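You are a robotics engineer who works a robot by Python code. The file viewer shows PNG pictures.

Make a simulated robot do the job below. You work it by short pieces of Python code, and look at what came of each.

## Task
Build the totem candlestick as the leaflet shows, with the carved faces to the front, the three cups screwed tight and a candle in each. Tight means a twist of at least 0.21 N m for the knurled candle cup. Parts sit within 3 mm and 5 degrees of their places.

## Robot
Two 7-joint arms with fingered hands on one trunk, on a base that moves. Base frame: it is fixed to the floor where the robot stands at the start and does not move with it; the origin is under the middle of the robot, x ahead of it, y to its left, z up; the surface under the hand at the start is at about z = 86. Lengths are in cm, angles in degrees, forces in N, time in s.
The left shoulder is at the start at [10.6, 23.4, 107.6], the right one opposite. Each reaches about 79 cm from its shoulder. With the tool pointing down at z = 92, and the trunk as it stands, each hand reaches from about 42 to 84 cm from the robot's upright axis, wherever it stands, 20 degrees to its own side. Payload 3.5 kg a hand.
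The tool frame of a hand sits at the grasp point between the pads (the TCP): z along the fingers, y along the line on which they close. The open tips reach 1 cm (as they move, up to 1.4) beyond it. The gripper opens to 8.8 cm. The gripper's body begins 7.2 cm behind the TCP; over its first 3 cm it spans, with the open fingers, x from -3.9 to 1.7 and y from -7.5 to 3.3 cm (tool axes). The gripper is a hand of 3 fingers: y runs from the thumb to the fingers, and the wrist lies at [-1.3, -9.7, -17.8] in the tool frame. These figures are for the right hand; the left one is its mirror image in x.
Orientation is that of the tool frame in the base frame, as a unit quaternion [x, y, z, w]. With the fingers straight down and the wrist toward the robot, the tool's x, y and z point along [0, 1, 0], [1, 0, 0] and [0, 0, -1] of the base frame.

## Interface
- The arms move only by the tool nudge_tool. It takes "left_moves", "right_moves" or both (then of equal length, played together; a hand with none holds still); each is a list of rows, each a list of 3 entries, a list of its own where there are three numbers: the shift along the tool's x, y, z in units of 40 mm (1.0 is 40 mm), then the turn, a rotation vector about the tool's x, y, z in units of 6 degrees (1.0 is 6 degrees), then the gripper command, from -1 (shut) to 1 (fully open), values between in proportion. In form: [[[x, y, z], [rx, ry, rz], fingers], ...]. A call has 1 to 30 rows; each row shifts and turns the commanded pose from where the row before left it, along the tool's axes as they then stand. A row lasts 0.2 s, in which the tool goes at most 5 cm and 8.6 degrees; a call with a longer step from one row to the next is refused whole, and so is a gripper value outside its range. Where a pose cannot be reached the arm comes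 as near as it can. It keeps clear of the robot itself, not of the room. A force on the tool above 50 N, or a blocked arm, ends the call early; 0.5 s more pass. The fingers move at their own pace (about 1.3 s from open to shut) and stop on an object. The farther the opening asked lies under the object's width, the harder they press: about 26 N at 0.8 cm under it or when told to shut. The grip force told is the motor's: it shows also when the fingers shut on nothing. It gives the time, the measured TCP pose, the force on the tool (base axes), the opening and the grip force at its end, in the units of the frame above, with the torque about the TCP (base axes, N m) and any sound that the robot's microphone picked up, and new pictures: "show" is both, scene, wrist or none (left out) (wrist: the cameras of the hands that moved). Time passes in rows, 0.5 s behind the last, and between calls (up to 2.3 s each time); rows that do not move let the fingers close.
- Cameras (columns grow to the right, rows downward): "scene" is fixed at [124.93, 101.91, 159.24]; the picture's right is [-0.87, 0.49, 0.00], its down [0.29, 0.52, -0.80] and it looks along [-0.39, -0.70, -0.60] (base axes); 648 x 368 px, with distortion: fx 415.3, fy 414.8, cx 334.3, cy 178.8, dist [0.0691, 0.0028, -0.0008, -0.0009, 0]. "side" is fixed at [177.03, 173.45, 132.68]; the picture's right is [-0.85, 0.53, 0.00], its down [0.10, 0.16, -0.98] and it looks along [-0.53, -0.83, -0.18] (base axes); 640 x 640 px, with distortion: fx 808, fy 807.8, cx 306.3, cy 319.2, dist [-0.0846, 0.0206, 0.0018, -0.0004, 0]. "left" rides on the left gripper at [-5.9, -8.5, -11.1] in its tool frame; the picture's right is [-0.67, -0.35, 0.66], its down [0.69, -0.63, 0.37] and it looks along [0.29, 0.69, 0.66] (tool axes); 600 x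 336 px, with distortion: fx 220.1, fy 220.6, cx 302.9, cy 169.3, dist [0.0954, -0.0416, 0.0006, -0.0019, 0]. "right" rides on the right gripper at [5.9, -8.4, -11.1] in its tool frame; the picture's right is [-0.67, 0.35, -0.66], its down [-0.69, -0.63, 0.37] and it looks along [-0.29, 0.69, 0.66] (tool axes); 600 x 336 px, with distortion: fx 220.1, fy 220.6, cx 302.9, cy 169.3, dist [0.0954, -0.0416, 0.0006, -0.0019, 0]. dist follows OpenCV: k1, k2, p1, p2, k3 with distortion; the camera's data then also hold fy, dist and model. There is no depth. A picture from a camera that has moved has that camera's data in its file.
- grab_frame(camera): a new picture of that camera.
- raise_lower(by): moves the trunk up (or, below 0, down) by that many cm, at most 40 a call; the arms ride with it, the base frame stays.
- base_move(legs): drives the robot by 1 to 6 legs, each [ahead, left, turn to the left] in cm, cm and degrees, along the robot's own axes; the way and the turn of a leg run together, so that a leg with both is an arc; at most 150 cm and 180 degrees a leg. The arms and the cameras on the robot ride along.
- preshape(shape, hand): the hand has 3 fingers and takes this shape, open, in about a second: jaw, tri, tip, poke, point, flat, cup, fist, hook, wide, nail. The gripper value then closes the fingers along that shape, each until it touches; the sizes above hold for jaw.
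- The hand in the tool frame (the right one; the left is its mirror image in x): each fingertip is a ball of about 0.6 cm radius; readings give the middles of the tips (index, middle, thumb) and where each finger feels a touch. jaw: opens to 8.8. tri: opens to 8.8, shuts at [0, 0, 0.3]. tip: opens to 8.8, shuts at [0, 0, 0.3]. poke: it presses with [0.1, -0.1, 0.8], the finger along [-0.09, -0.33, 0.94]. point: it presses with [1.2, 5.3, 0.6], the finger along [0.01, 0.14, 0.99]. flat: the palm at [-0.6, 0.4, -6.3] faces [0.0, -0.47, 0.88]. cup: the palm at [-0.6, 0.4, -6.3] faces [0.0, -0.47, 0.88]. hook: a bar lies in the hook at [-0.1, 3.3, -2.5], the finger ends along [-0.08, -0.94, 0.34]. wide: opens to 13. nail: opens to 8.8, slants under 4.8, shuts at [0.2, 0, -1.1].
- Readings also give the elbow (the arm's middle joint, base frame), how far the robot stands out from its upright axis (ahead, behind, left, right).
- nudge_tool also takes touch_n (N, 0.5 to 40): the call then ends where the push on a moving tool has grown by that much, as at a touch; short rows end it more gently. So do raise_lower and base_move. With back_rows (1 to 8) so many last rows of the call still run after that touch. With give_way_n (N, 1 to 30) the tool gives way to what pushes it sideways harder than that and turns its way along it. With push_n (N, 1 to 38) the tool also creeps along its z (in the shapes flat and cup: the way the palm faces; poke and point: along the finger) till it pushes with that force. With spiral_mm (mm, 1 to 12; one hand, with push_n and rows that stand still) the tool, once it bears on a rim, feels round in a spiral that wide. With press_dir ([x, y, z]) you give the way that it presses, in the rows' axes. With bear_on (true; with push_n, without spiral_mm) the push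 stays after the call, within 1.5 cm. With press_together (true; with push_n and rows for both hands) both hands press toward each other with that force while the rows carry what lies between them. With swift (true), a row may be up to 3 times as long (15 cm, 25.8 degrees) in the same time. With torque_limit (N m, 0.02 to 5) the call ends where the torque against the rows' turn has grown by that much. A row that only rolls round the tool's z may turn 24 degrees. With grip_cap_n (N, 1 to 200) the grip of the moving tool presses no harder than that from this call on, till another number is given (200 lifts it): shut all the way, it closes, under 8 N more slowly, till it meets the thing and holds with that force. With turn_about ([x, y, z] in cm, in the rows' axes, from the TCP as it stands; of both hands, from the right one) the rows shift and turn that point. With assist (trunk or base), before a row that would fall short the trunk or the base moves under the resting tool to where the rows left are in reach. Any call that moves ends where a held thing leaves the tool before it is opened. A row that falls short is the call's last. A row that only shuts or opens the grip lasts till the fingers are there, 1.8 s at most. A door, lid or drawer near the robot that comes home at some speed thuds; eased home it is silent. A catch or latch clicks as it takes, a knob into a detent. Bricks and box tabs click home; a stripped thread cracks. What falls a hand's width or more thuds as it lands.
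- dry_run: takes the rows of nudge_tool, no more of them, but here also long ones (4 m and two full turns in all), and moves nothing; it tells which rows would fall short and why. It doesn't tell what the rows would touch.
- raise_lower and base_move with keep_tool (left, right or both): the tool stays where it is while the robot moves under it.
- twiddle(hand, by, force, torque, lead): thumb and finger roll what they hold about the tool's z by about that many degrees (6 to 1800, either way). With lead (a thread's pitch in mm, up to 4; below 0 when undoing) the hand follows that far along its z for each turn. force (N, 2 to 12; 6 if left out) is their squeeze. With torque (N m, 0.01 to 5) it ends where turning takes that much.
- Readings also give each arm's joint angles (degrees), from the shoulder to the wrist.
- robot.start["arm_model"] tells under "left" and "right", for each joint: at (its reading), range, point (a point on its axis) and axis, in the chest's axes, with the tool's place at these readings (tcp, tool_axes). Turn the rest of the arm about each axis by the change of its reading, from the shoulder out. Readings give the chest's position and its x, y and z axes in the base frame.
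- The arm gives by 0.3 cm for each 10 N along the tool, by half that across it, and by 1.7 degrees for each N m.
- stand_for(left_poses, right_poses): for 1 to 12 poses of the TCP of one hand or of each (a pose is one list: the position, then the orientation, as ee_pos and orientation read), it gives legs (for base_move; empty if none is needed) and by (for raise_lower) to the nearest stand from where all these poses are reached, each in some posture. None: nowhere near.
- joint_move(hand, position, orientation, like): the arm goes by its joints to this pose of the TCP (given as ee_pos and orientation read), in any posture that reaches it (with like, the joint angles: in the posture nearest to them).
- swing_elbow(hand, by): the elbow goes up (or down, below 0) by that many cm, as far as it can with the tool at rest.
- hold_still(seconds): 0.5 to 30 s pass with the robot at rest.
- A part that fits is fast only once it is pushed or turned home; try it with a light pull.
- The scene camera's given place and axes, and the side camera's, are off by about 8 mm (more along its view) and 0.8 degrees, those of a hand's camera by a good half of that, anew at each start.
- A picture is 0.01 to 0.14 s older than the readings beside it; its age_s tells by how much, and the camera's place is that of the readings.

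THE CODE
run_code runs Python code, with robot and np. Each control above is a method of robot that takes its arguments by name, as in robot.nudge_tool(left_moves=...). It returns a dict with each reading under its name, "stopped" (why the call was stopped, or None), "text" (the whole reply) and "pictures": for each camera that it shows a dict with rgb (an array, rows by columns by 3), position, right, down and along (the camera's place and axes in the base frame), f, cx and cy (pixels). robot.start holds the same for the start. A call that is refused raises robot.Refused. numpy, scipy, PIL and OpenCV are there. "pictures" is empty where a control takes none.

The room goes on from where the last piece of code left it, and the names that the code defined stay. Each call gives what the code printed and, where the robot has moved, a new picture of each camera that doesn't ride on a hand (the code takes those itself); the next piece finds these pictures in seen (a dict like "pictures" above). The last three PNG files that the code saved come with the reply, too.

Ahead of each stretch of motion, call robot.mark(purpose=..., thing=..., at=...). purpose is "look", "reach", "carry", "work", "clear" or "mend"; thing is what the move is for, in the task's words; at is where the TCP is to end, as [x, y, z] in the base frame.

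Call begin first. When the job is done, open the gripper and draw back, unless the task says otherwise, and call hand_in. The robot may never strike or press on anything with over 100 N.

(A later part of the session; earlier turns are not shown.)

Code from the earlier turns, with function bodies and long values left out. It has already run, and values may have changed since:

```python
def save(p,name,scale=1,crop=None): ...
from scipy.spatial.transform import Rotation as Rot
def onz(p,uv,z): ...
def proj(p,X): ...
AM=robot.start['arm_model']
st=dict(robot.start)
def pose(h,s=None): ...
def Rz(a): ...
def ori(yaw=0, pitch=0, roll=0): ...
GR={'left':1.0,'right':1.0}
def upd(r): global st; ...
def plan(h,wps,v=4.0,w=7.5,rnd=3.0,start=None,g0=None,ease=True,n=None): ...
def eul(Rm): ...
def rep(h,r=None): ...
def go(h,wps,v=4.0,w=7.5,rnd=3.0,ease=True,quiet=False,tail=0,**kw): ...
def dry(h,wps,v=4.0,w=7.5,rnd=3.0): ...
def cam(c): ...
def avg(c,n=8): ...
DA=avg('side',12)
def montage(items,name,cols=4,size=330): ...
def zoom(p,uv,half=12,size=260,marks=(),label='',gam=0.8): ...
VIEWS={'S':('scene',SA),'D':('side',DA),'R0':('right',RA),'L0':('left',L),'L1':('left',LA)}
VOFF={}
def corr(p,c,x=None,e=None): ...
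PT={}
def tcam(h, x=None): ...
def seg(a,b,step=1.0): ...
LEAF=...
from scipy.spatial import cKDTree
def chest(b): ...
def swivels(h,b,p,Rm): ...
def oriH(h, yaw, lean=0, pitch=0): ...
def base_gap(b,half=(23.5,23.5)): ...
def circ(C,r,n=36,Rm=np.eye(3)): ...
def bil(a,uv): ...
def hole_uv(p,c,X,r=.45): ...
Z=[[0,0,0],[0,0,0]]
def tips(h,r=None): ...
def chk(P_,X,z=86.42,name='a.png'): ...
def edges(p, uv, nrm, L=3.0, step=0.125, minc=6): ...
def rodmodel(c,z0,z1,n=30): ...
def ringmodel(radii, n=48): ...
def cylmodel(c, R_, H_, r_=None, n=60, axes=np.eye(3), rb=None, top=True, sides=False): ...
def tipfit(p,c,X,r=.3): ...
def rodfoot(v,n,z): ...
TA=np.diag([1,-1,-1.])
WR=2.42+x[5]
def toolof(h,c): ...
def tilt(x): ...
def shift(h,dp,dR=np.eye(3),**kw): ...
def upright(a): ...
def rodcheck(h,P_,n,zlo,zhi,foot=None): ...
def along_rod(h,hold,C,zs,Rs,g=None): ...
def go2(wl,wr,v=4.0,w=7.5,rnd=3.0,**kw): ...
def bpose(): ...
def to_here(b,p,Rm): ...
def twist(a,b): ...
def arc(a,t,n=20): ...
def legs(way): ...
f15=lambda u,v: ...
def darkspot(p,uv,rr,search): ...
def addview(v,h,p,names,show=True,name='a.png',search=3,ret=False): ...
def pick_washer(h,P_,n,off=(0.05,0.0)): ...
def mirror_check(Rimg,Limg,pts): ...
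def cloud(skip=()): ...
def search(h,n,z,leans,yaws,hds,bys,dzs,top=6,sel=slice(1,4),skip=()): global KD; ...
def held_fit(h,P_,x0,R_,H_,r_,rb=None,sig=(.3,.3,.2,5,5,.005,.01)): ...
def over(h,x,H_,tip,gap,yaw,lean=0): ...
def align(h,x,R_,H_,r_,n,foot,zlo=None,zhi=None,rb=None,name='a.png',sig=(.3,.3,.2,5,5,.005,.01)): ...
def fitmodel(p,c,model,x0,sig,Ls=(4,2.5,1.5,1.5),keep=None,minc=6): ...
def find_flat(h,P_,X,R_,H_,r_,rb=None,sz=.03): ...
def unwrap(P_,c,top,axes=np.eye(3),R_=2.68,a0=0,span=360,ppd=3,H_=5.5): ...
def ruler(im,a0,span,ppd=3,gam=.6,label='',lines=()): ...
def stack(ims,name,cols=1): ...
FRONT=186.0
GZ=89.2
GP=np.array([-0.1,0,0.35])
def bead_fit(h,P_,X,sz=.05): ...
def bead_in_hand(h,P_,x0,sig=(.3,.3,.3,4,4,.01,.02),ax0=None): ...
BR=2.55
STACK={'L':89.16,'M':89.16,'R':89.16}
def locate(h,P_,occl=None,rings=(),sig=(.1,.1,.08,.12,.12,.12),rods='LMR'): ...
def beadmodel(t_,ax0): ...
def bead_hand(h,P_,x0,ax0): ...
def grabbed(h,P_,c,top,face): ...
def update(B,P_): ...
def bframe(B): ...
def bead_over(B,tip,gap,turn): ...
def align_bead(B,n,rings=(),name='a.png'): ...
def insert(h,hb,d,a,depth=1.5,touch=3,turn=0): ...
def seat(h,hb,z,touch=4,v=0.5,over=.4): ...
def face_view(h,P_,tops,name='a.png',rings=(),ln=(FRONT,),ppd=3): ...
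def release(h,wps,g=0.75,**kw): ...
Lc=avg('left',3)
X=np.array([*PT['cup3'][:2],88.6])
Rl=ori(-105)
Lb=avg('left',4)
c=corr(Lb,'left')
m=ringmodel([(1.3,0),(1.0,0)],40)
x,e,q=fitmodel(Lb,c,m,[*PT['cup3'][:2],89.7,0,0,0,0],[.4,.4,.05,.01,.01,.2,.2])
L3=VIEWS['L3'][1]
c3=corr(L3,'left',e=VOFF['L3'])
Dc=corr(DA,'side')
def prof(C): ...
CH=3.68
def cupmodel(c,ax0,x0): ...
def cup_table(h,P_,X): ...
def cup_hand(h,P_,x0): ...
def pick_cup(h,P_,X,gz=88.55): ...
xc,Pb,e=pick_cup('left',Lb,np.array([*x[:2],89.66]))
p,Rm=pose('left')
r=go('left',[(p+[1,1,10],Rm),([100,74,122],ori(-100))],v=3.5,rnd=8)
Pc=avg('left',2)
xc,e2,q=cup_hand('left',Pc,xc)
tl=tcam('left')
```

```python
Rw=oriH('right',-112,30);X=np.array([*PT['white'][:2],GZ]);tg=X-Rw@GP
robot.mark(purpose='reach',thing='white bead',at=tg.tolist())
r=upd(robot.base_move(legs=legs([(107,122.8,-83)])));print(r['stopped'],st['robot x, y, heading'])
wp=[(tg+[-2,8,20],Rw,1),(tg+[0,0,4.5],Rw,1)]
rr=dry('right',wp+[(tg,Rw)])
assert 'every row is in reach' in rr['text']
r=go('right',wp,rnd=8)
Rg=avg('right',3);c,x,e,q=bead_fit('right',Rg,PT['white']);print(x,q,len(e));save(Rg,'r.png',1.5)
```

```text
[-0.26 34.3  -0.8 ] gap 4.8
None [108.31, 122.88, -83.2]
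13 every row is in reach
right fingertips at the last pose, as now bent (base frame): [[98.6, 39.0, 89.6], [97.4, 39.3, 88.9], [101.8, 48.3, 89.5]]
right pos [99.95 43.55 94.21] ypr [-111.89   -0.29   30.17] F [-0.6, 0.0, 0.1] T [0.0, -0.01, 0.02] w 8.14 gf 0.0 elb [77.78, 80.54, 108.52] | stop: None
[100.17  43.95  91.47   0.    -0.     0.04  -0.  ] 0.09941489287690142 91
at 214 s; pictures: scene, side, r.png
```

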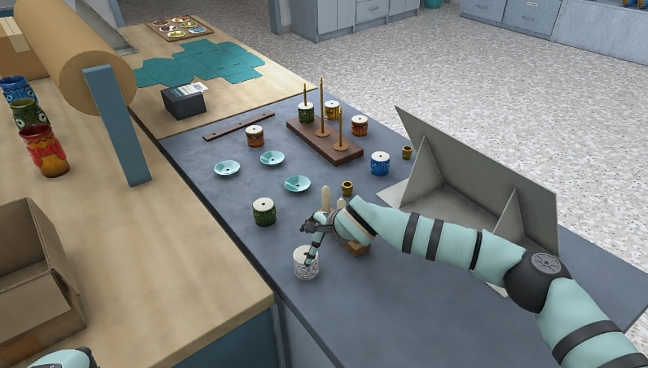

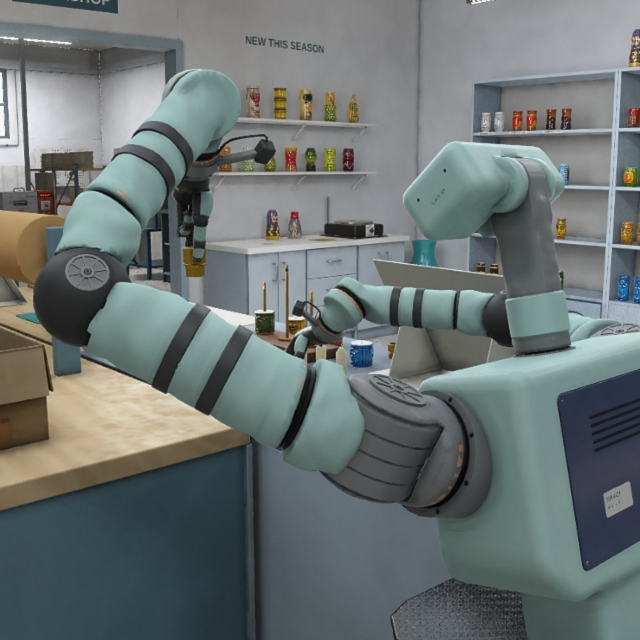

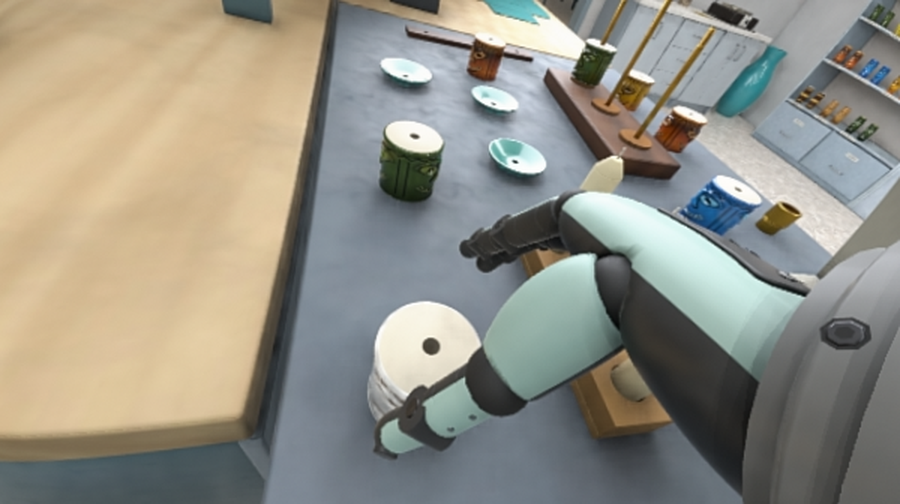

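```python
def pick_bead(h,c,x,face,gz=GZ):
    pt,Rt=toolof(h,c);p,Rm=pose(h);gp=GP*[1 if h=='right' else -1,1,1]
    dp=np.array([x[0],x[1],gz])-(pt+Rt@gp);assert np.linalg.norm(dp[:2])<1.0
    r=go(h,[(p+dp+[0,0,2.5],Rm),(p+dp,Rm)],v=1.5,rnd=1,quiet=True)
    Pa=avg(h,3);ca,xa,e,q=bead_fit(h,Pa,x[:3])
    r=upd(robot.nudge_tool(**{h+'_moves':[Z+[-1]]},grip_cap_n=15));GR[h]=-1;rep(h,r);print(r.get(h+'_touch'))
    Pb=avg(h,3);cb,xb,e,q=bead_fit(h,Pb,xa[:3]);print(xa,xb,q)
    d=cb['position']-xb[:3];a0=round(np.degrees(np.arctan2(d[1],d[0]))%360)
    X1=onz(ca,proj(ca,xa[:3])[0],91.45);X2=onz(cb,proj(cb,xb[:3])[0],91.45)
    u1=unwrap(Pa,ca,X1,a0=a0,span=150)[0];u2=unwrap(Pb,cb,X2,a0=a0,span=150)[0]
    from scipy.ndimage import gaussian_filter as gf
    g1=u1.mean(2);g2=u2.mean(2);g1=gf(g1,2)-gf(g1,12);g2=gf(g2,2)-gf(g2,12);sc=[]
    for s in range(-24,25):
        a_=g1[60:320,75:165];b_=g2[60:320,75+s:165+s];sc.append((a_*b_).sum()/np.sqrt((a_*a_).sum()*(b_*b_).sum()))
    turn=(np.argmax(sc)-24)/3;print('turned by',round(turn,1),'corr',round(max(sc),2))
    B=grabbed(h,Pb,cb,X2,face+(turn if max(sc)>.5 else 0))
    stack([ruler(u1,a0,150,gam=.8),ruler(u2,a0,150,gam=.8),zoom(Pb,proj(cb,xb[:3]-[0,0,2])[0],70,374,[bead_hand(h,Pb,B['x0'],B['ax0'])[1]],gam=.7)],'b.png',3)
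    return B
Rw_=Rg
ims=[]
for n in ['green2','brown2','blue','brown1']:
    cc,tf,_,_=locate('right',Rg,None,[(PT['green2'],BR)],rods='') if n=='green2' else (cc,tf,0,0)
    X=onz(cc,darkspot(Rg,proj(cc,PT[n])[0],1.5,3),91.45) if n=='green2' else tf(PT[n])
    if n=='green2': ims.append(ruler(unwrap(Rg,cc,X,a0=90,span=160)[0],90,160,label=n))
for v in ['D','S']: ims.append(ruler(unwrap(VIEWS[v][1],corr(VIEWS[v][1],VIEWS[v][0]),PT['green2'],a0=70,span=160)[0],70,160,label=v))
stack(ims,'a.png',3)
B=pick_bead('right',c,x,87.5)
robot.mark(purpose='carry',thing='white bead',at=[71.5,-3.3,93])
p,Rm=pose('right')
r=go('right',[(p+[0,1,12],Rm),([94,72,124],Rm)],v=3.5,rnd=8);update(B,avg('right',2))
```

```text
locate [-0.02  0.18 -0.12  0.05  0.03  0.  ] q 0.17 30 / 30
right pos [99.99 43.82 89.72] ypr [-112.03   -0.21   30.18] F [0.8, -0.1, 0.3] T [0.01, 0.04, 0.01] w 4.86 gf 15.2 elb [77.53, 80.49, 106.25] | stop: None
[[0.49, 2.76, 0.34], [-0.75, 2.73, 0.34], [0.05, -2.69, 0.24]]
[100.05  43.86  91.48   0.    -0.     0.03   0.  ] [100.12  44.01  91.49   0.    -0.     0.01   0.  ] 0.1513811235186113
turned by -1.0 corr 0.9
on table [ 1.06 -0.14 -1.57] fit [ 1.17 -0.33 -1.77 -0.94  0.14] 0.13317750714020016 90
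right pos [ 94.21  72.14 123.81] ypr [-112.03   -0.21   30.18] F [-0.3, -0.4, -1.5] T [0.02, -0.02, 0.01] w 4.6 gf 14.1 elb [65.55, 94.14, 123.58] | stop: None
moved in hand [-0.03 -0.01 -0.03 -0.37 -2.72] 0.11 85
at 224 s; pictures: scene, side, a.png, b.png
```

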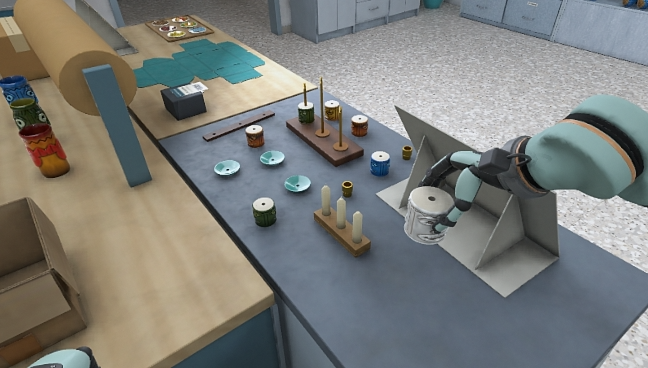

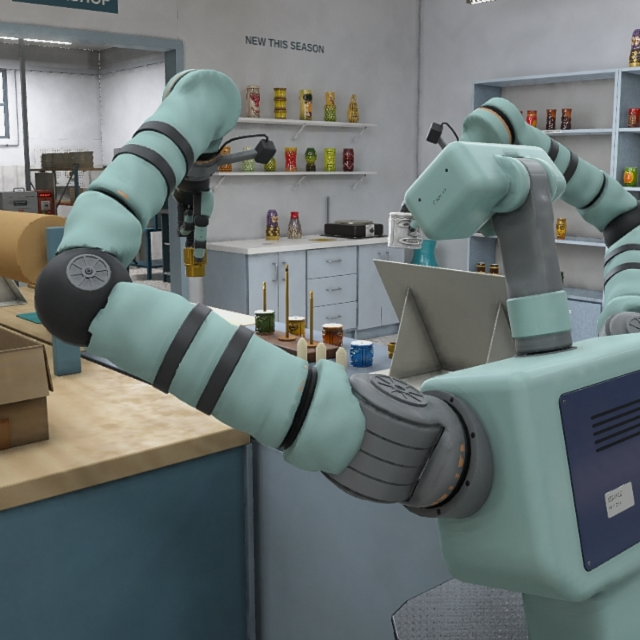

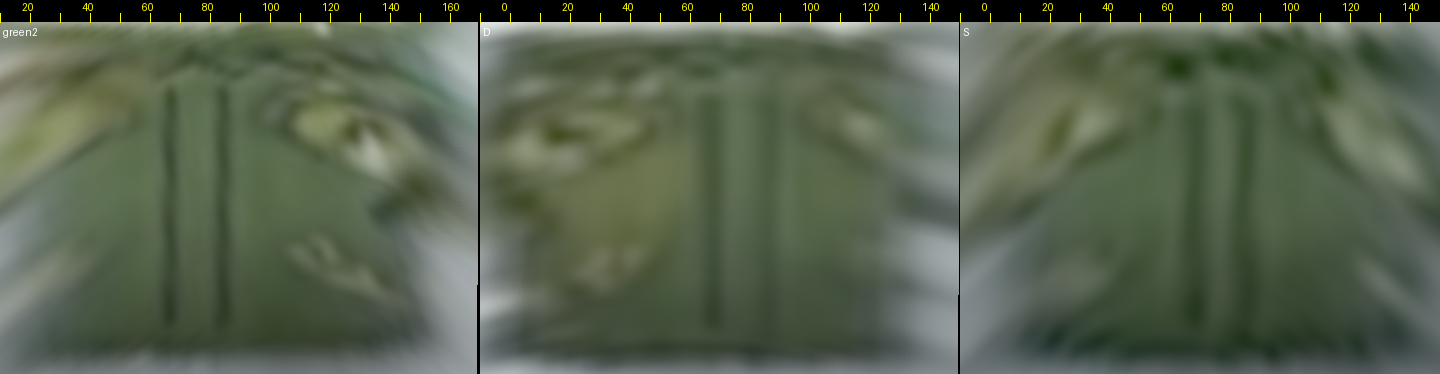

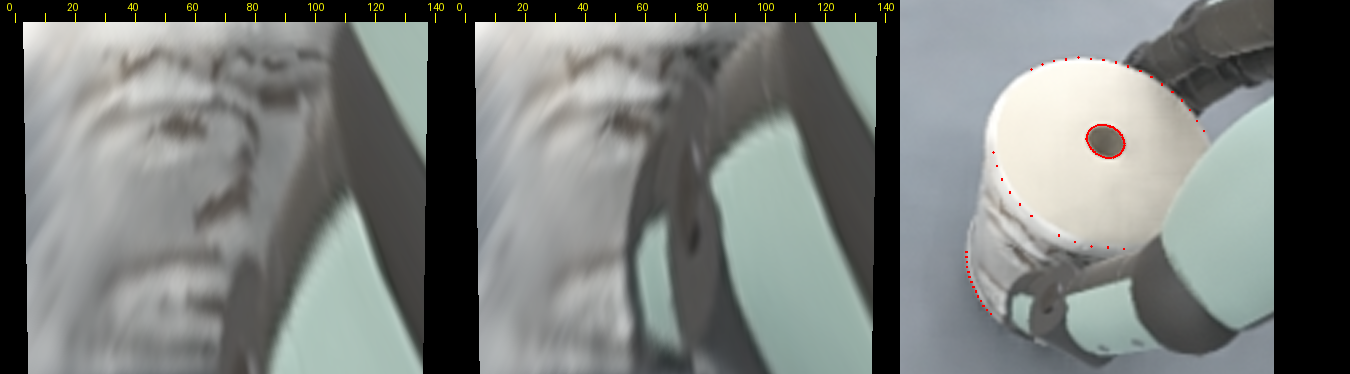

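```python
KD=cKDTree(cloud(['white','green2','green1']));KDl=cKDTree(LEAF)
out=[]
for hd in [30,40,50,60,70]:
  for by in range(10,42,3):
    bx=max(x for x in np.arange(0,32,.5) if base_gap((x,by,hd))>2)
    for dz in [0,5]:
        b=(bx,by,hd,dz)
        for le in (30,35,40):
          for yaw in (-45,-35,-25,-15):
            r_=swivels('right',b,np.array([*PT['green2'][:2],89.5]),oriH('right',yaw,le))
            if r_ and r_[0]<56.5: out.append((r_[1][1:4].min(),b,yaw,le,r_))
out.sort(key=lambda o:-o[0])
for o in out[:14]: print(np.array(o[1]),o[2],o[3],round(o[4][0],1),o[4][1])
```

```text
[ 8. 28. 60.  5.] -35 30 55.9 [2.   5.14 6.26 5.48 5.47 4.44]
[ 9. 28. 70.  5.] -25 35 56.4 [1.98 5.2  6.51 5.13 5.3  3.15]
[ 7.5 31.  60.   5. ] -35 40 56.0 [1.67 5.13 6.05 5.07 5.52 3.75]
[ 7.5 31.  50.   0. ] -35 30 56.4 [1.79 5.07 6.26 4.98 5.4  3.05]
[ 8. 25. 50.  5.] -45 30 56.4 [2.68 4.95 4.95 4.92 4.69 4.95]
[ 7.5 28.  50.   5. ] -45 35 56.0 [2.13 5.06 5.06 4.91 5.06 4.55]
[ 8.5 25.  60.   5. ] -45 30 54.9 [2.07 4.95 4.95 4.89 4.85 3.69]
[ 7.5 31.  50.   5. ] -45 40 55.4 [1.63 5.17 5.25 4.84 5.25 3.45]
[ 9.5 25.  70.   5. ] -35 30 54.5 [2.45 5.61 6.26 4.8  4.84 3.27]
[ 7.5 34.  40.   0. ] -45 40 56.1 [1.76 5.05 5.25 4.79 5.13 2.01]
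[ 7.5 28.  50.   0. ] -45 30 56.1 [1.43 4.76 4.95 4.94 4.95 2.6 ]
[ 9.5 25.  70.   5. ] -45 35 53.4 [1.81 5.06 5.06 4.69 5.06 1.96]
[ 8. 28. 60.  5.] -45 35 54.8 [1.32 4.66 5.06 5.06 5.06 3.23]
[ 9. 28. 70.  5.] -35 35 55.1 [1.35 4.66 6.14 5.49 5.87 2.77]
at 224 s; pictures: none, as the robot has not moved
```

```python
Cst=(8,30,52)
tg,Rn=bead_over(B,PT['tM'],0.8,FRONT-B['face']);print(tg,eul(Rn))
Rg2=oriH('right',-35,30);g2=np.array([*PT['green2'][:2],GZ])-Rg2@GP
Rl2=oriH('right',-15,30);l2=PT['tL']+[0,0,4.4]
W=[(tg+[-3,3,8],Rn),(tg,Rn),(tg-[0,0,19.9],Rn),(tg+[-2,-5,4],Rn),(g2+[-8,-8,22],Rg2),(g2,Rg2),(g2+[-8,-5,22],Rg2),(l2,Rl2),(l2-[0,0,14.5],Rl2)]
rows,seq=plan('right',[to_here(Cst,*w) for w in W],v=12,w=22,rnd=0,ease=False)
print(len(rows),robot.dry_run(right_moves=rows)['text'])
for w in W: print(swivels('right',(*Cst,0),*w))
```

```text
[ 71.65  -3.36 112.7 ] [-12.58   0.5   27.33]
20 right hand would fall short: row 4, 5, 6, 7, 8, 9, 10, 11, 18, 19, 20 (row 4: joint 2, 7 at its end (1 is at the shoulder); short by 5.0 cm and 2.0 degrees; another posture of the arm reaches the last pose; with assist the robot looks for a place from which the rows are in reach)
right fingertips at the last pose, as now bent (base frame): [[45.2, 93.3, 92.9], [44.7, 94.3, 92.2], [50.3, 96.7, 92.8]]
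(np.float64(48.130759843071395), array([13.71, 13.71, 13.71, 13.71, 13.71, 13.71]))
(np.float64(47.88666762321942), array([7.42, 7.42, 7.42, 7.42, 7.42, 7.42]))
(np.float64(43.78734005401268), array([1.82, 1.82, 1.82, 1.82, 1.82, 1.82]))
(np.float64(52.246498636046866), array([12.25, 12.25, 12.25, 12.25, 12.25, 12.25]))
(np.float64(51.929772301616964), array([15.77, 17.25, 17.29, 13.55,  9.65,  6.  ]))
(np.float64(55.661125589928666), array([1.99, 5.62, 6.29, 4.07, 4.55, 2.1 ]))
(np.float64(51.35556842240953), array([14.62, 15.79, 16.  , 14.3 ,  9.25,  6.14]))
(np.float64(37.84987655982683), array([4.15, 4.15, 4.15, 4.15, 4.15, 4.15]))
(np.float64(35.363465051722734), array([1.87, 1.87, 1.87, 1.87, 1.87, 1.87]))
at 224 s; pictures: scene, side
```

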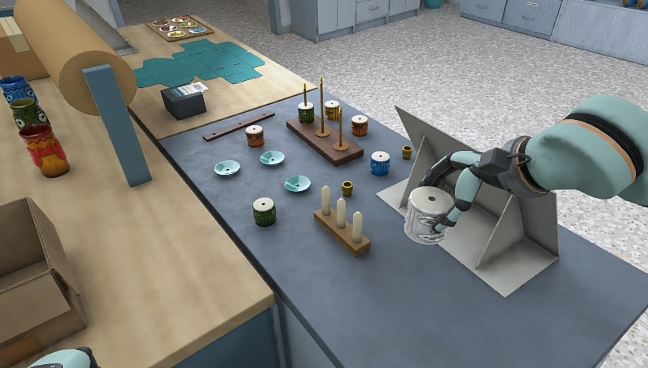

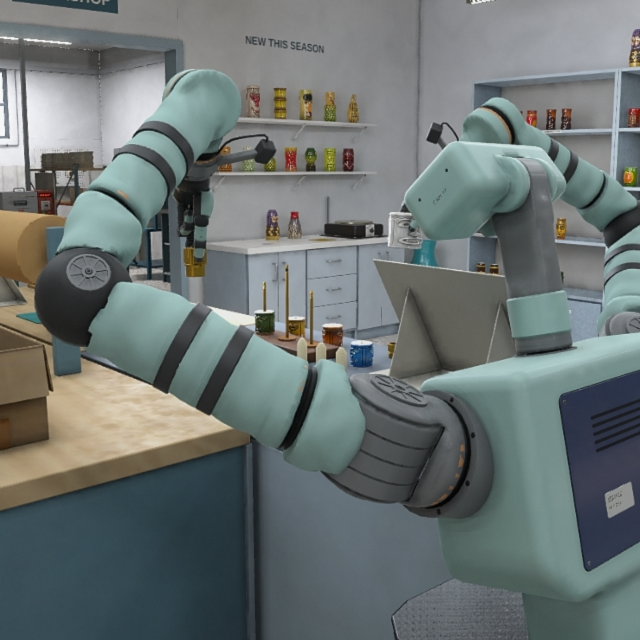

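```python
def fkj(h,q,cp,ca):
    m=AM[h];Rm=np.eye(3);t=np.zeros(3);pts=[];axs=[]
    for i in range(7):
        p=np.array(m['point'][i]);a=np.array(m['axis'][i]);a=a/np.linalg.norm(a);pts.append(Rm@p+t);axs.append(Rm@a)
        th=np.radians(q[i]-m['at'][i]);K=np.array([[0,-a[2],a[1]],[a[2],0,-a[0]],[-a[1],a[0],0]]);Ri=np.eye(3)+np.sin(th)*K+(1-np.cos(th))*K@K
        t=Rm@(p-Ri@p)+t;Rm=Rm@Ri
    C=np.array(ca).T
    return cp+C@(Rm@np.array(m['tcp'])+t),C@Rm@np.array(m['tool_axes']).T,cp+np.array(pts)@C.T,np.array(axs)@C.T
def ikpath(h,b,W,q0,steps=6):
    cp,ca=chest(b);q=np.array(q0,float);lo,hi=np.array(AM[h]['range']).T;out=[]
    p,Rm,_,_=fkj(h,q,cp,ca)
    for (pw,Rw_) in W:
        rv=Rot.from_matrix(Rw_@Rm.T).as_rotvec();p0,R0_=p,Rm
        for s in np.linspace(0,1,steps+1)[1:]:
            pt_=p0+(pw-p0)*s;Rt_=Rot.from_rotvec(rv*s).as_matrix()@R0_
            for it in range(6):
                p,Rm,pts,axs=fkj(h,q,cp,ca);e=np.r_[pt_-p,20*Rot.from_matrix(Rt_@Rm.T).as_rotvec()]
                J=np.r_[np.cross(axs,p-pts).T,20*axs.T];Ji=J.T@np.linalg.inv(J@J.T+.5*np.eye(6))
                g=np.clip((lo+25-q)/25,0,2)-np.clip((q-hi+25)/25,0,2)
                q=np.clip(q+np.degrees(Ji@e+(np.eye(7)-Ji@J)@(g*.03)),lo+2,hi-2)
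        p,Rm,pts,axs=fkj(h,q,cp,ca)
        cl=KD.query(np.r_[seg(pts[1],pts[3],3),seg(pts[3],pts[5],2)])[0].min()-4.7
        out.append((round(np.linalg.norm(pw-p),1),round(cl,1),pts[3].round(0),q.round(0)))
    return out
out=[]
for hd in [15,22,30,38]:
  for by in range(24,48,3):
    bx=max(x for x in np.arange(0,32,.5) if base_gap((x,by,hd))>1.5)
    for le in (30,40,48):
      for yaw in (-60,-50,-40):
        b=(bx,by,hd,0);r_=swivels('right',b,np.array([*PT['green2'][:2],89.5]),oriH('right',yaw,le))
        if r_: out.append((r_[1][1:4].min(),b,yaw,le,r_))
out.sort(key=lambda o:-o[0])
for o in out[:10]: print(np.array(o[1]),o[2],o[3],round(o[4][0],1),o[4][1])
for o in ikpath('right',(*Cst,0),W,st['right_joint angles']): print(*o)
```

```text
[13. 45. 15.  0.] -40 48 57.2 [2.44 5.2  5.63 4.99 4.61 2.43]
[ 9.5 39.  30.   0. ] -40 40 56.7 [2.18 5.15 5.86 4.94 5.46 2.74]
[ 7.5 39.  38.   0. ] -40 48 56.5 [1.8  4.98 5.63 4.92 4.21 1.61]
[ 8.5 33.  38.   0. ] -40 30 57.1 [2.12 4.89 5.75 5.5  5.75 4.09]
[13.5 42.  15.   0. ] -40 40 57.2 [2.82 5.5  5.86 4.85 5.43 3.37]
[ 9. 42. 30.  0.] -40 48 56.9 [1.75 4.75 5.63 5.25 4.39 2.02]
[ 9.5 39.  30.   0. ] -50 48 55.3 [1.14 4.63 4.63 4.63 3.6  0.3 ]
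[13.5 42.  15.   0. ] -50 48 55.8 [1.75 4.63 4.63 4.6  3.89 0.84]
[ 8. 36. 38.  0.] -40 40 56.4 [2.18 5.36 5.86 4.57 5.29 2.3 ]
[ 8. 36. 38.  0.] -50 48 54.9 [ 1.14  4.63  4.63  4.48  3.48 -0.04]
10.9 20.7 [ 44.  -3. 115.] [ 108.  145.  -56.   84. -116.  118. -170.]
16.8 16.0 [ 45.  -3. 113.] [ 115.  145.  -72.   91. -110.  103. -170.]
22.7 -1.0 [ 44.  -3. 116.] [  95.  145. -113.  112.  -71.   42. -170.]
17.2 17.1 [ 44.  -3. 116.] [ 103.  145.  -68.   76. -102.  106. -170.]
0.0 13.0 [ 55.   5. 117.] [ 105.  121.  -80.   68. -122.   79. -133.]
0.0 7.1 [ 62.  14. 112.] [  89.   97. -110.   53.  -93.   34. -104.]
0.0 13.4 [ 56.   6. 116.] [ 115.  119.  -87.   70. -128.   82. -130.]
18.2 15.5 [ 47.  -3. 110.] [ 130.  145.  -80.  122. -119.  100. -163.]
19.6 5.7 [ 44.  -2. 118.] [  87.  145. -112.  127.  -72.   27. -162.]
at 224 s; pictures: none, as the robot has not moved
```

```python
Cst=(14,41,15);print(base_gap(Cst))
Rg2=oriH('right',-43,38);g2=np.array([*PT['green2'][:2],GZ])-Rg2@GP
Rl2=oriH('right',-23,38);l2=PT['tL']+[0,0,4.4]
W=[(tg+[-3,3,8],Rn),(tg,Rn),(tg-[0,0,19.9],Rn),(tg+[-2,-5,4],Rn),(g2+[-8,-8,22],Rg2),(g2,Rg2),(g2+[-8,-5,22],Rg2),(l2,Rl2),(l2-[0,0,14.5],Rl2)]
rows,seq=plan('right',[to_here(Cst,*w) for w in W],v=12,w=22,rnd=0,ease=False)
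print(len(rows),robot.dry_run(right_moves=rows)['text'])
for o in ikpath('right',(*Cst,0),W,st['right_joint angles']): print(*o)
print(swivels('right',(*Cst,0),g2,Rg2))
```

```text
1.1823838657841566
18 right hand would fall short: row 3, 4, 5, 6, 7, 8 (row 3: joint 7 at its end (1 is at the shoulder); short by 3.6 cm and 0.0 degrees; another posture of the arm reaches the last pose; with assist the robot looks for a place from which the rows are in reach)
right fingertips at the last pose, as now bent (base frame): [[65.2, 69.0, 93.0], [64.4, 69.6, 92.1], [68.1, 74.4, 92.8]]
0.6 25.6 [ 36.  -7. 116.] [ 123.  120.  -70.   83. -106.  106. -170.]
0.6 19.1 [ 34.  -8. 115.] [ 119.  125.  -84.   84.  -91.   85. -170.]
0.4 8.8 [ 32.  -9. 111.] [ 127.  132. -123.   97.  -79.   47. -170.]
1.5 24.5 [ 36.  -8. 116.] [ 118.  122.  -76.   69.  -98.  100. -170.]
0.0 13.5 [ 53.   3. 118.] [ 115.   83.  -87.   69. -120.   68. -111.]
0.0 4.6 [ 60.  13. 107.] [  93.   56.  -87.   46. -124.   43.  -91.]
0.0 14.7 [ 53.   4. 119.] [ 117.   80.  -88.   71. -122.   69. -106.]
0.0 14.5 [ 30.  -8. 114.] [ 115.  133.  -89.  116.  -95.   59. -136.]
0.0 9.9 [ 31.  -8. 114.] [ 110.  132. -114.  121. -105.   27. -118.]
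(np.float64(56.64709789749426), array([2.56, 5.55, 5.63, 4.57, 5.18, 2.93]))
at 224 s; pictures: scene, side
```

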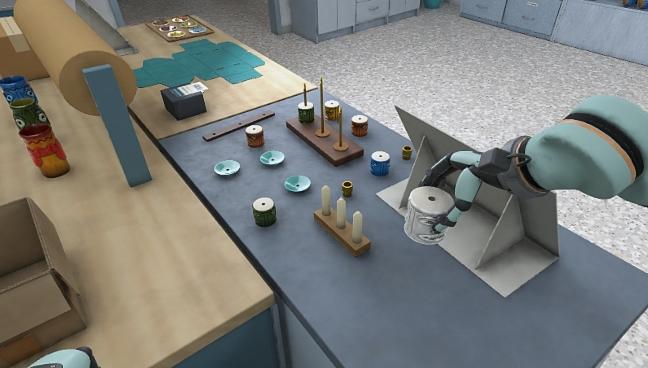

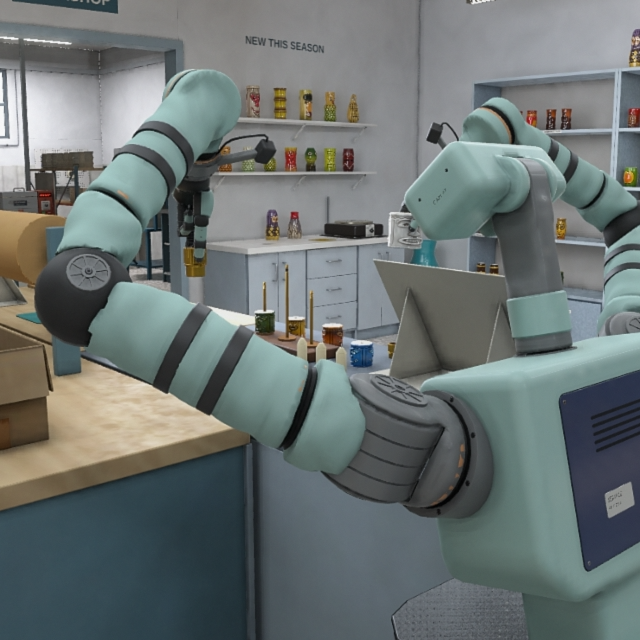

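```python
A1=(9,12,6)
o=ikpath('right',(*A1,0),W[:4],st['right_joint angles']);[print(*k) for k in o]
assert max(k[0] for k in o)<.3
r=upd(robot.base_move(legs=legs([(33,124,-82),(-3,84,0),A1])));print(r['stopped'],st['robot x, y, heading'])
update(B,avg('right',2));print('cup',cup_hand('left',avg('left',2),xc)[0])
tg,Rn=bead_over(B,PT['tM'],0.8,FRONT-B['face']);print(tg,eul(Rn))
wp=[(tg+[-2,0,5],Rn),(tg,Rn)]
rr=dry('right',wp+[(tg-[0,0,19.9],Rn)]);assert 'every row is in reach' in rr['text']
r=go('right',wp,v=3,rnd=4)
RINGS=[(np.array([*PT['t'+n][:2],89.2]),WR) for n in 'LM']
d,a,P_=align_bead(B,'M',RINGS)
```

```text
0.0 26.6 [ 42. -28. 122.] [ 125.   75.  -69.   93. -118.   96. -131.]
0.0 19.1 [ 42. -31. 118.] [ 113.   80.  -68.   99. -117.   83. -127.]
0.0 8.8 [ 42. -33. 111.] [  89.   80.  -73.  112. -135.   60. -102.]
0.0 25.0 [ 39. -33. 119.] [ 116.   87.  -67.   97. -112.   88. -137.]
[-10.81 -74.52   1.2 ] gap 4.9
[ -1.01 -58.69  82.  ] gap 15.5
[  8.22 -72.56   6.  ] gap 12.1
None [9.25, 12.13, 5.1]
moved in hand [ 0.01 -0.07 -0.08 -0.88 -2.31] 0.17 77
cup [ 0.04 -0.1  -0.76  1.19  0.36]
[ 71.69  -3.38 112.62] [-12.59  -0.13  27.52]
11 every row is in reach
right fingertips at the last pose, as now bent (base frame): [[74.8, -3.6, 92.6], [74.4, -4.7, 92.0], [68.7, -2.7, 92.5]]
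right pos [ 71.74  -3.65 112.7 ] ypr [-12.47   0.03  27.58] F [1.1, -0.9, -0.8] T [0.0, 0.03, -0.02] w 4.47 gf 15.7 elb [41.5, -30.45, 118.2] | stop: None
moved in hand [ 0.02 -0.07 -0.09 -1.15 -2.81] 0.12 76
locate [-0.09 -0.02  0.02  0.08 -0.05  0.12] q 0.13 93 / 105
offset [-0.14  0.05 -0.94] by map [-0.05  0.07 -0.95] axis [-0.01 -0.01  1.  ] face 186.0
at 237 s; pictures: scene, side, a.png
```

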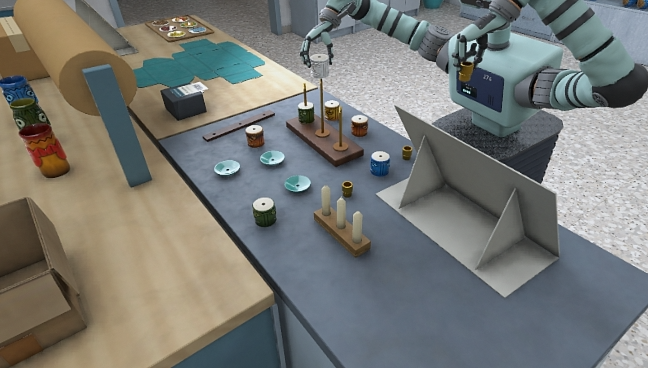

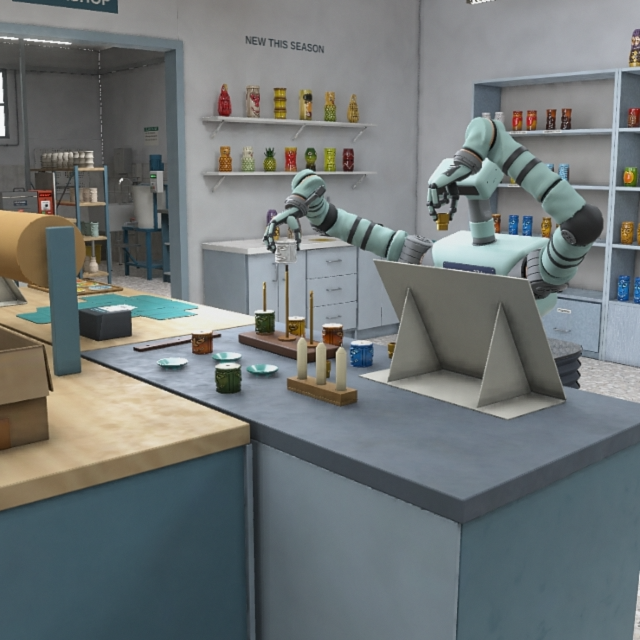

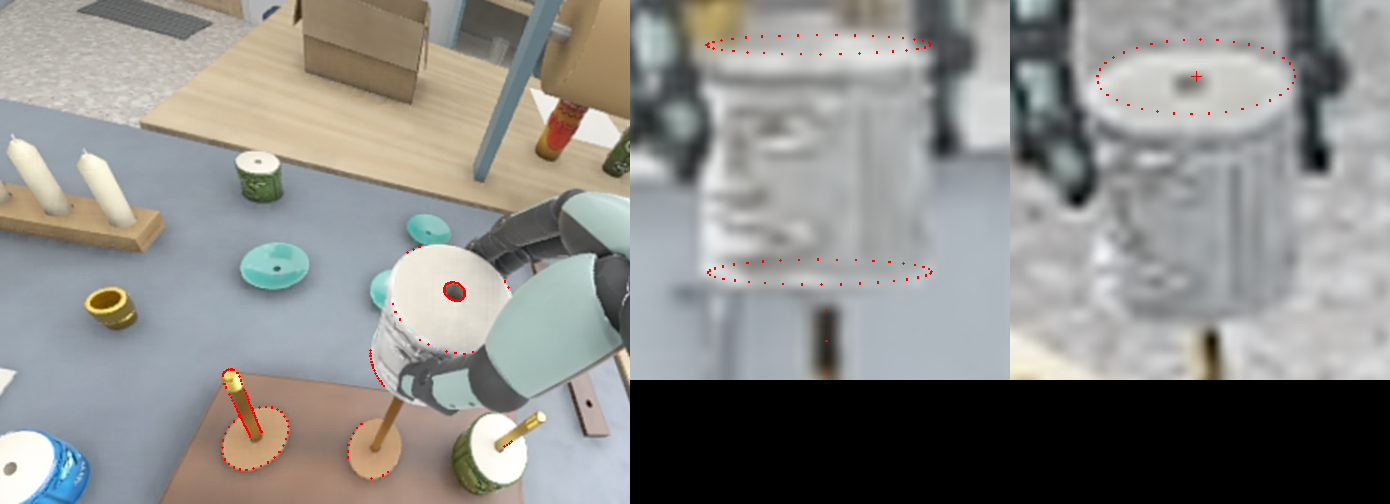

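```python
hb,A=bframe(B);d=np.array([-0.25,0.07,-0.75]);a=a*[.5,.5,1]
r=insert('right',hb,d,a)
if not r['stopped']:
    p,Rm=pose('right');r=go('right',[(p+[0,0,-15.5],Rm)],v=1.5,touch_n=6)
    if not r['stopped']: r=seat('right',hb,89.35)
p,Rm=pose('right');print('bottom',p+Rm@hb)
P_=avg('right',2);update(B,P_);save(P_,'r.png',1.2)
```

```text
right pos [ 71.5   -3.58 110.15] ypr [-12.38  -0.24  27.2 ] F [-0.4, 0.0, -0.7] T [0.01, 0.01, 0.01] w 4.58 gf 15.1 elb [41.61, -31.01, 117.74] | stop: None
right pos [71.65 -3.38 94.71] ypr [-12.49  -0.18  27.14] F [-0.1, -1.1, -0.5] T [0.03, 0.04, -0.01] w 4.6 gf 14.8 elb [41.89, -32.73, 111.54] | stop: None
right pos [71.47 -3.34 93.05] ypr [-12.51  -0.11  27.23] F [-0.7, -1.2, -0.2] T [0.02, 0.0, 0.0] w 4.63 gf 14.4 elb [41.75, -32.98, 111.18] | stop: stopped in row 6 (right hand): the force on the tool changed by as much as was asked; the commanded pose now lies on the row's line, as far along as the tool got
bottom [71.32 -3.08 89.53]
moved in hand [ 0.03 -0.08 -0.03 -1.03 -2.68] 0.18 71
at 247 s; pictures: scene, side, r.png
```

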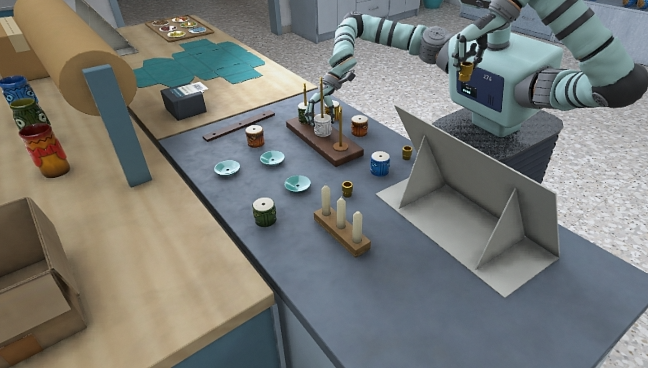

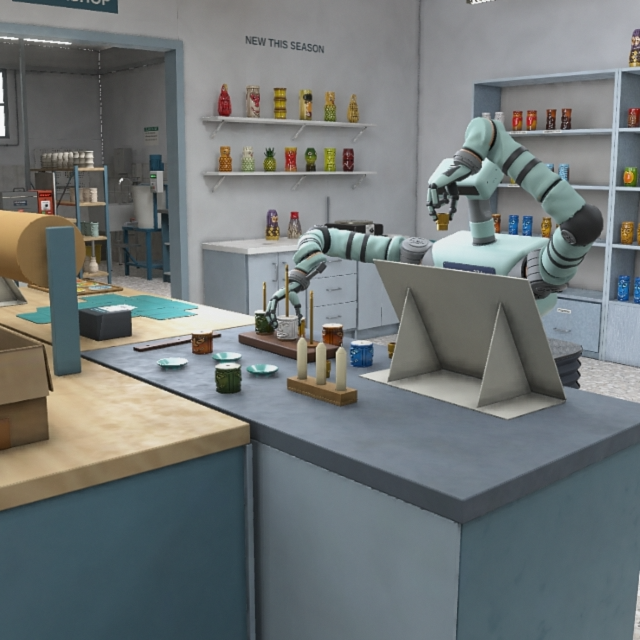

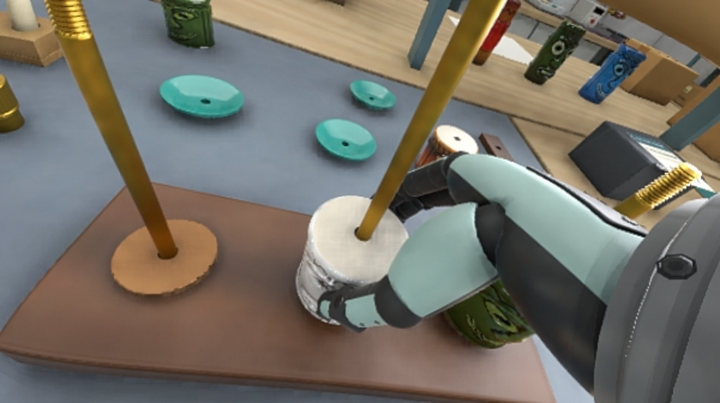

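```python
p,Rm=pose('right')
robot.mark(purpose='clear',thing='white bead',at=[66,-10,120])
r=release('right',[(p+[0,-.3,18],Rm,0.9),([66,-10,120],oriH('right',-50,33),1)],v=3.5,rnd=3)
STACK['M']=94.75
def back_view(tops,name='a.png',n=12):
    D3=corr(avg('side',n),'side');S3=corr(avg('scene',n),'scene');ims=[]
    for lab,top in tops.items():
        for c_ in (S3,D3): ims.append(ruler(unwrap(c_,c_,top,a0=70,span=140,ppd=2.4)[0],70,140,ppd=2.4,label=lab,lines=[FRONT-90-8.7,FRONT-90+8.7],gam=1.2 if 'white' in lab else .6))
    stack(ims,name,4)
back_view({'white':np.array([*PT['tM'][:2],94.75]),'green1':np.array([*PT['tR'][:2],94.75])})
Cst=(10.5,36,30);print(base_gap(Cst))
Rg2=oriH('right',-43,36);g2=np.array([*PT['green2'][:2],GZ])-Rg2@GP
W=[(g2+[-10,0,24],Rg2),(g2+[0,0,4.5],Rg2),(g2,Rg2)]
for o in ikpath('right',(*Cst,0),W,st['right_joint angles']): print(*o)
print(swivels('right',(*Cst,0),g2,Rg2))
rows,seq=plan('right',[to_here(Cst,*w) for w in W],v=12,w=22,rnd=0,ease=False);print(robot.dry_run(right_moves=rows)['text'])
```

```text
right pos [ 66.03  -9.97 120.02] ypr [-50.14  -0.25  33.1 ] F [-0.5, 0.4, 0.3] T [0.02, 0.03, 0.02] w 8.21 gf 0.0 elb [37.49, -31.98, 122.19] | stop: None
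0.9529143626137532
0.0 12.4 [ 55.   5. 118.] [ 112.   92.  -77.   78. -137.   87. -107.]
0.0 5.1 [ 60.  11. 109.] [  88.   74.  -77.   52. -128.   54.  -97.]
0.0 3.8 [ 61.  11. 107.] [  84.   72.  -77.   51. -129.   49.  -91.]
(np.float64(55.890654103122), array([2.44, 5.54, 5.54, 3.87, 4.55, 2.16]))
every row is in reach
right fingertips at the last pose, as now bent (base frame): [[89.3, -42.3, 89.7], [88.3, -42.8, 88.9], [85.2, -33.4, 89.5]]
at 251 s; pictures: scene, side, a.png
```

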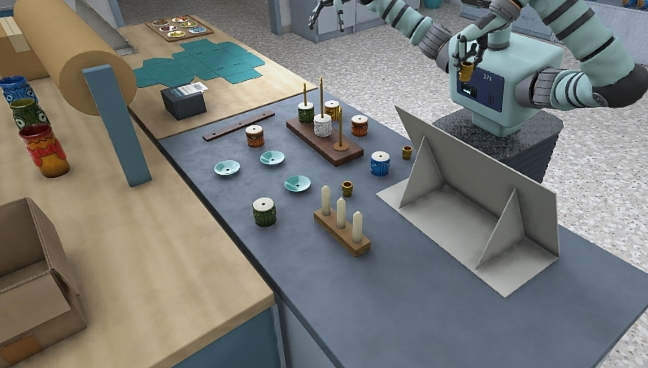

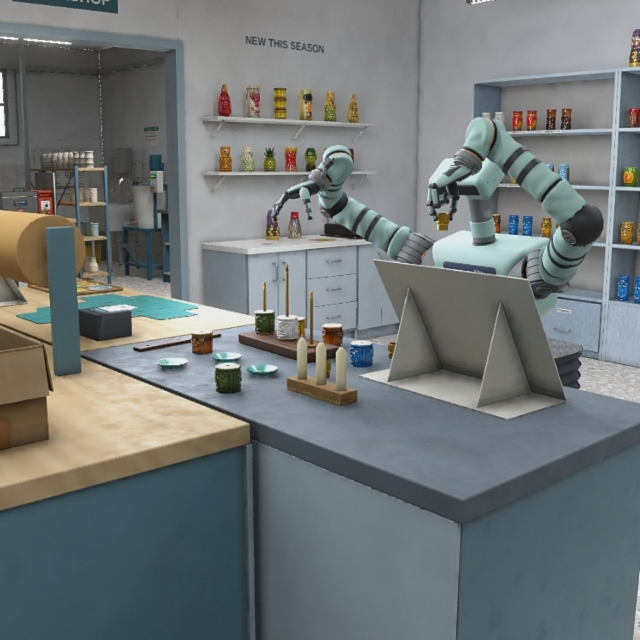

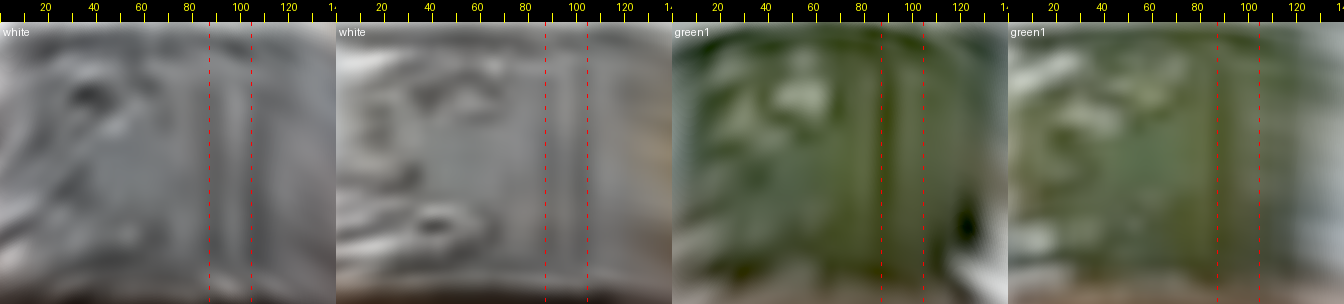

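```python
robot.mark(purpose='reach',thing='green bead',at=g2.tolist())
r=upd(robot.base_move(legs=legs([(9.7,36,30)])));print(r['stopped'],st['robot x, y, heading'])
wp=[(g2+[-8,0,22],Rg2),(g2+[0,0,9],Rg2)]
rr=dry('right',wp+[(g2,Rg2)]);assert 'every row is in reach' in rr['text']
r=go('right',wp,v=3.5,rnd=6);print(st['right_joint angles'])
def armclear(h):
    _,_,pts,_=fkj(h,st[h+'_joint angles'],np.array(st['chest position'])+Rz(bpose()[2])@[.4,0,-.25],st['chest axes'])
    S_=np.r_[seg(pts[1],pts[3],2),seg(pts[3],pts[5],2)];dd,ii=KD.query(S_);k=dd.argmin();print('arm clearance',round(dd[k]-4.7,1),'at',S_[k],'to',KD.data[ii[k]])
armclear('right')
for o in ikpath('right',(*bpose(),0),[(g2,Rg2)],st['right_joint angles']): print(*o)
Rg=avg('right',3);c,x,e,q=bead_fit('right',Rg,PT['green2']);print(x,q,len(e));save(Rg,'r.png',1.2)
```

```text
[ 7.69 22.78 24.9 ] gap 1.8
None [9.85, 35.82, 29.7]
15 every row is in reach
right fingertips at the last pose, as now bent (base frame): [[106.0, 20.7, 89.6], [105.4, 19.8, 88.8], [98.5, 27.0, 89.5]]
right pos [102.18  23.6   98.51] ypr [-42.95   0.13  35.9 ] F [-0.3, -0.7, 0.0] T [-0.04, 0.01, -0.01] w 8.21 gf 0.1 elb [59.36, 12.22, 110.69] | stop: None
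[92.8, 73.4, -72.8, 47.4, -128.4, 59.9, -106.3]
arm clearance 7.1 at [ 67.32  14.85 110.89] to [ 70.49   6.84 102.8 ]
0.0 4.2 [ 60.  12. 106.] [  82.   69.  -73.   47. -130.   50.  -95.]
[101.99  24.15  91.46  -0.     0.    -0.     0.02] 0.23740020359950118 36
at 258 s; pictures: scene, side, r.png
```

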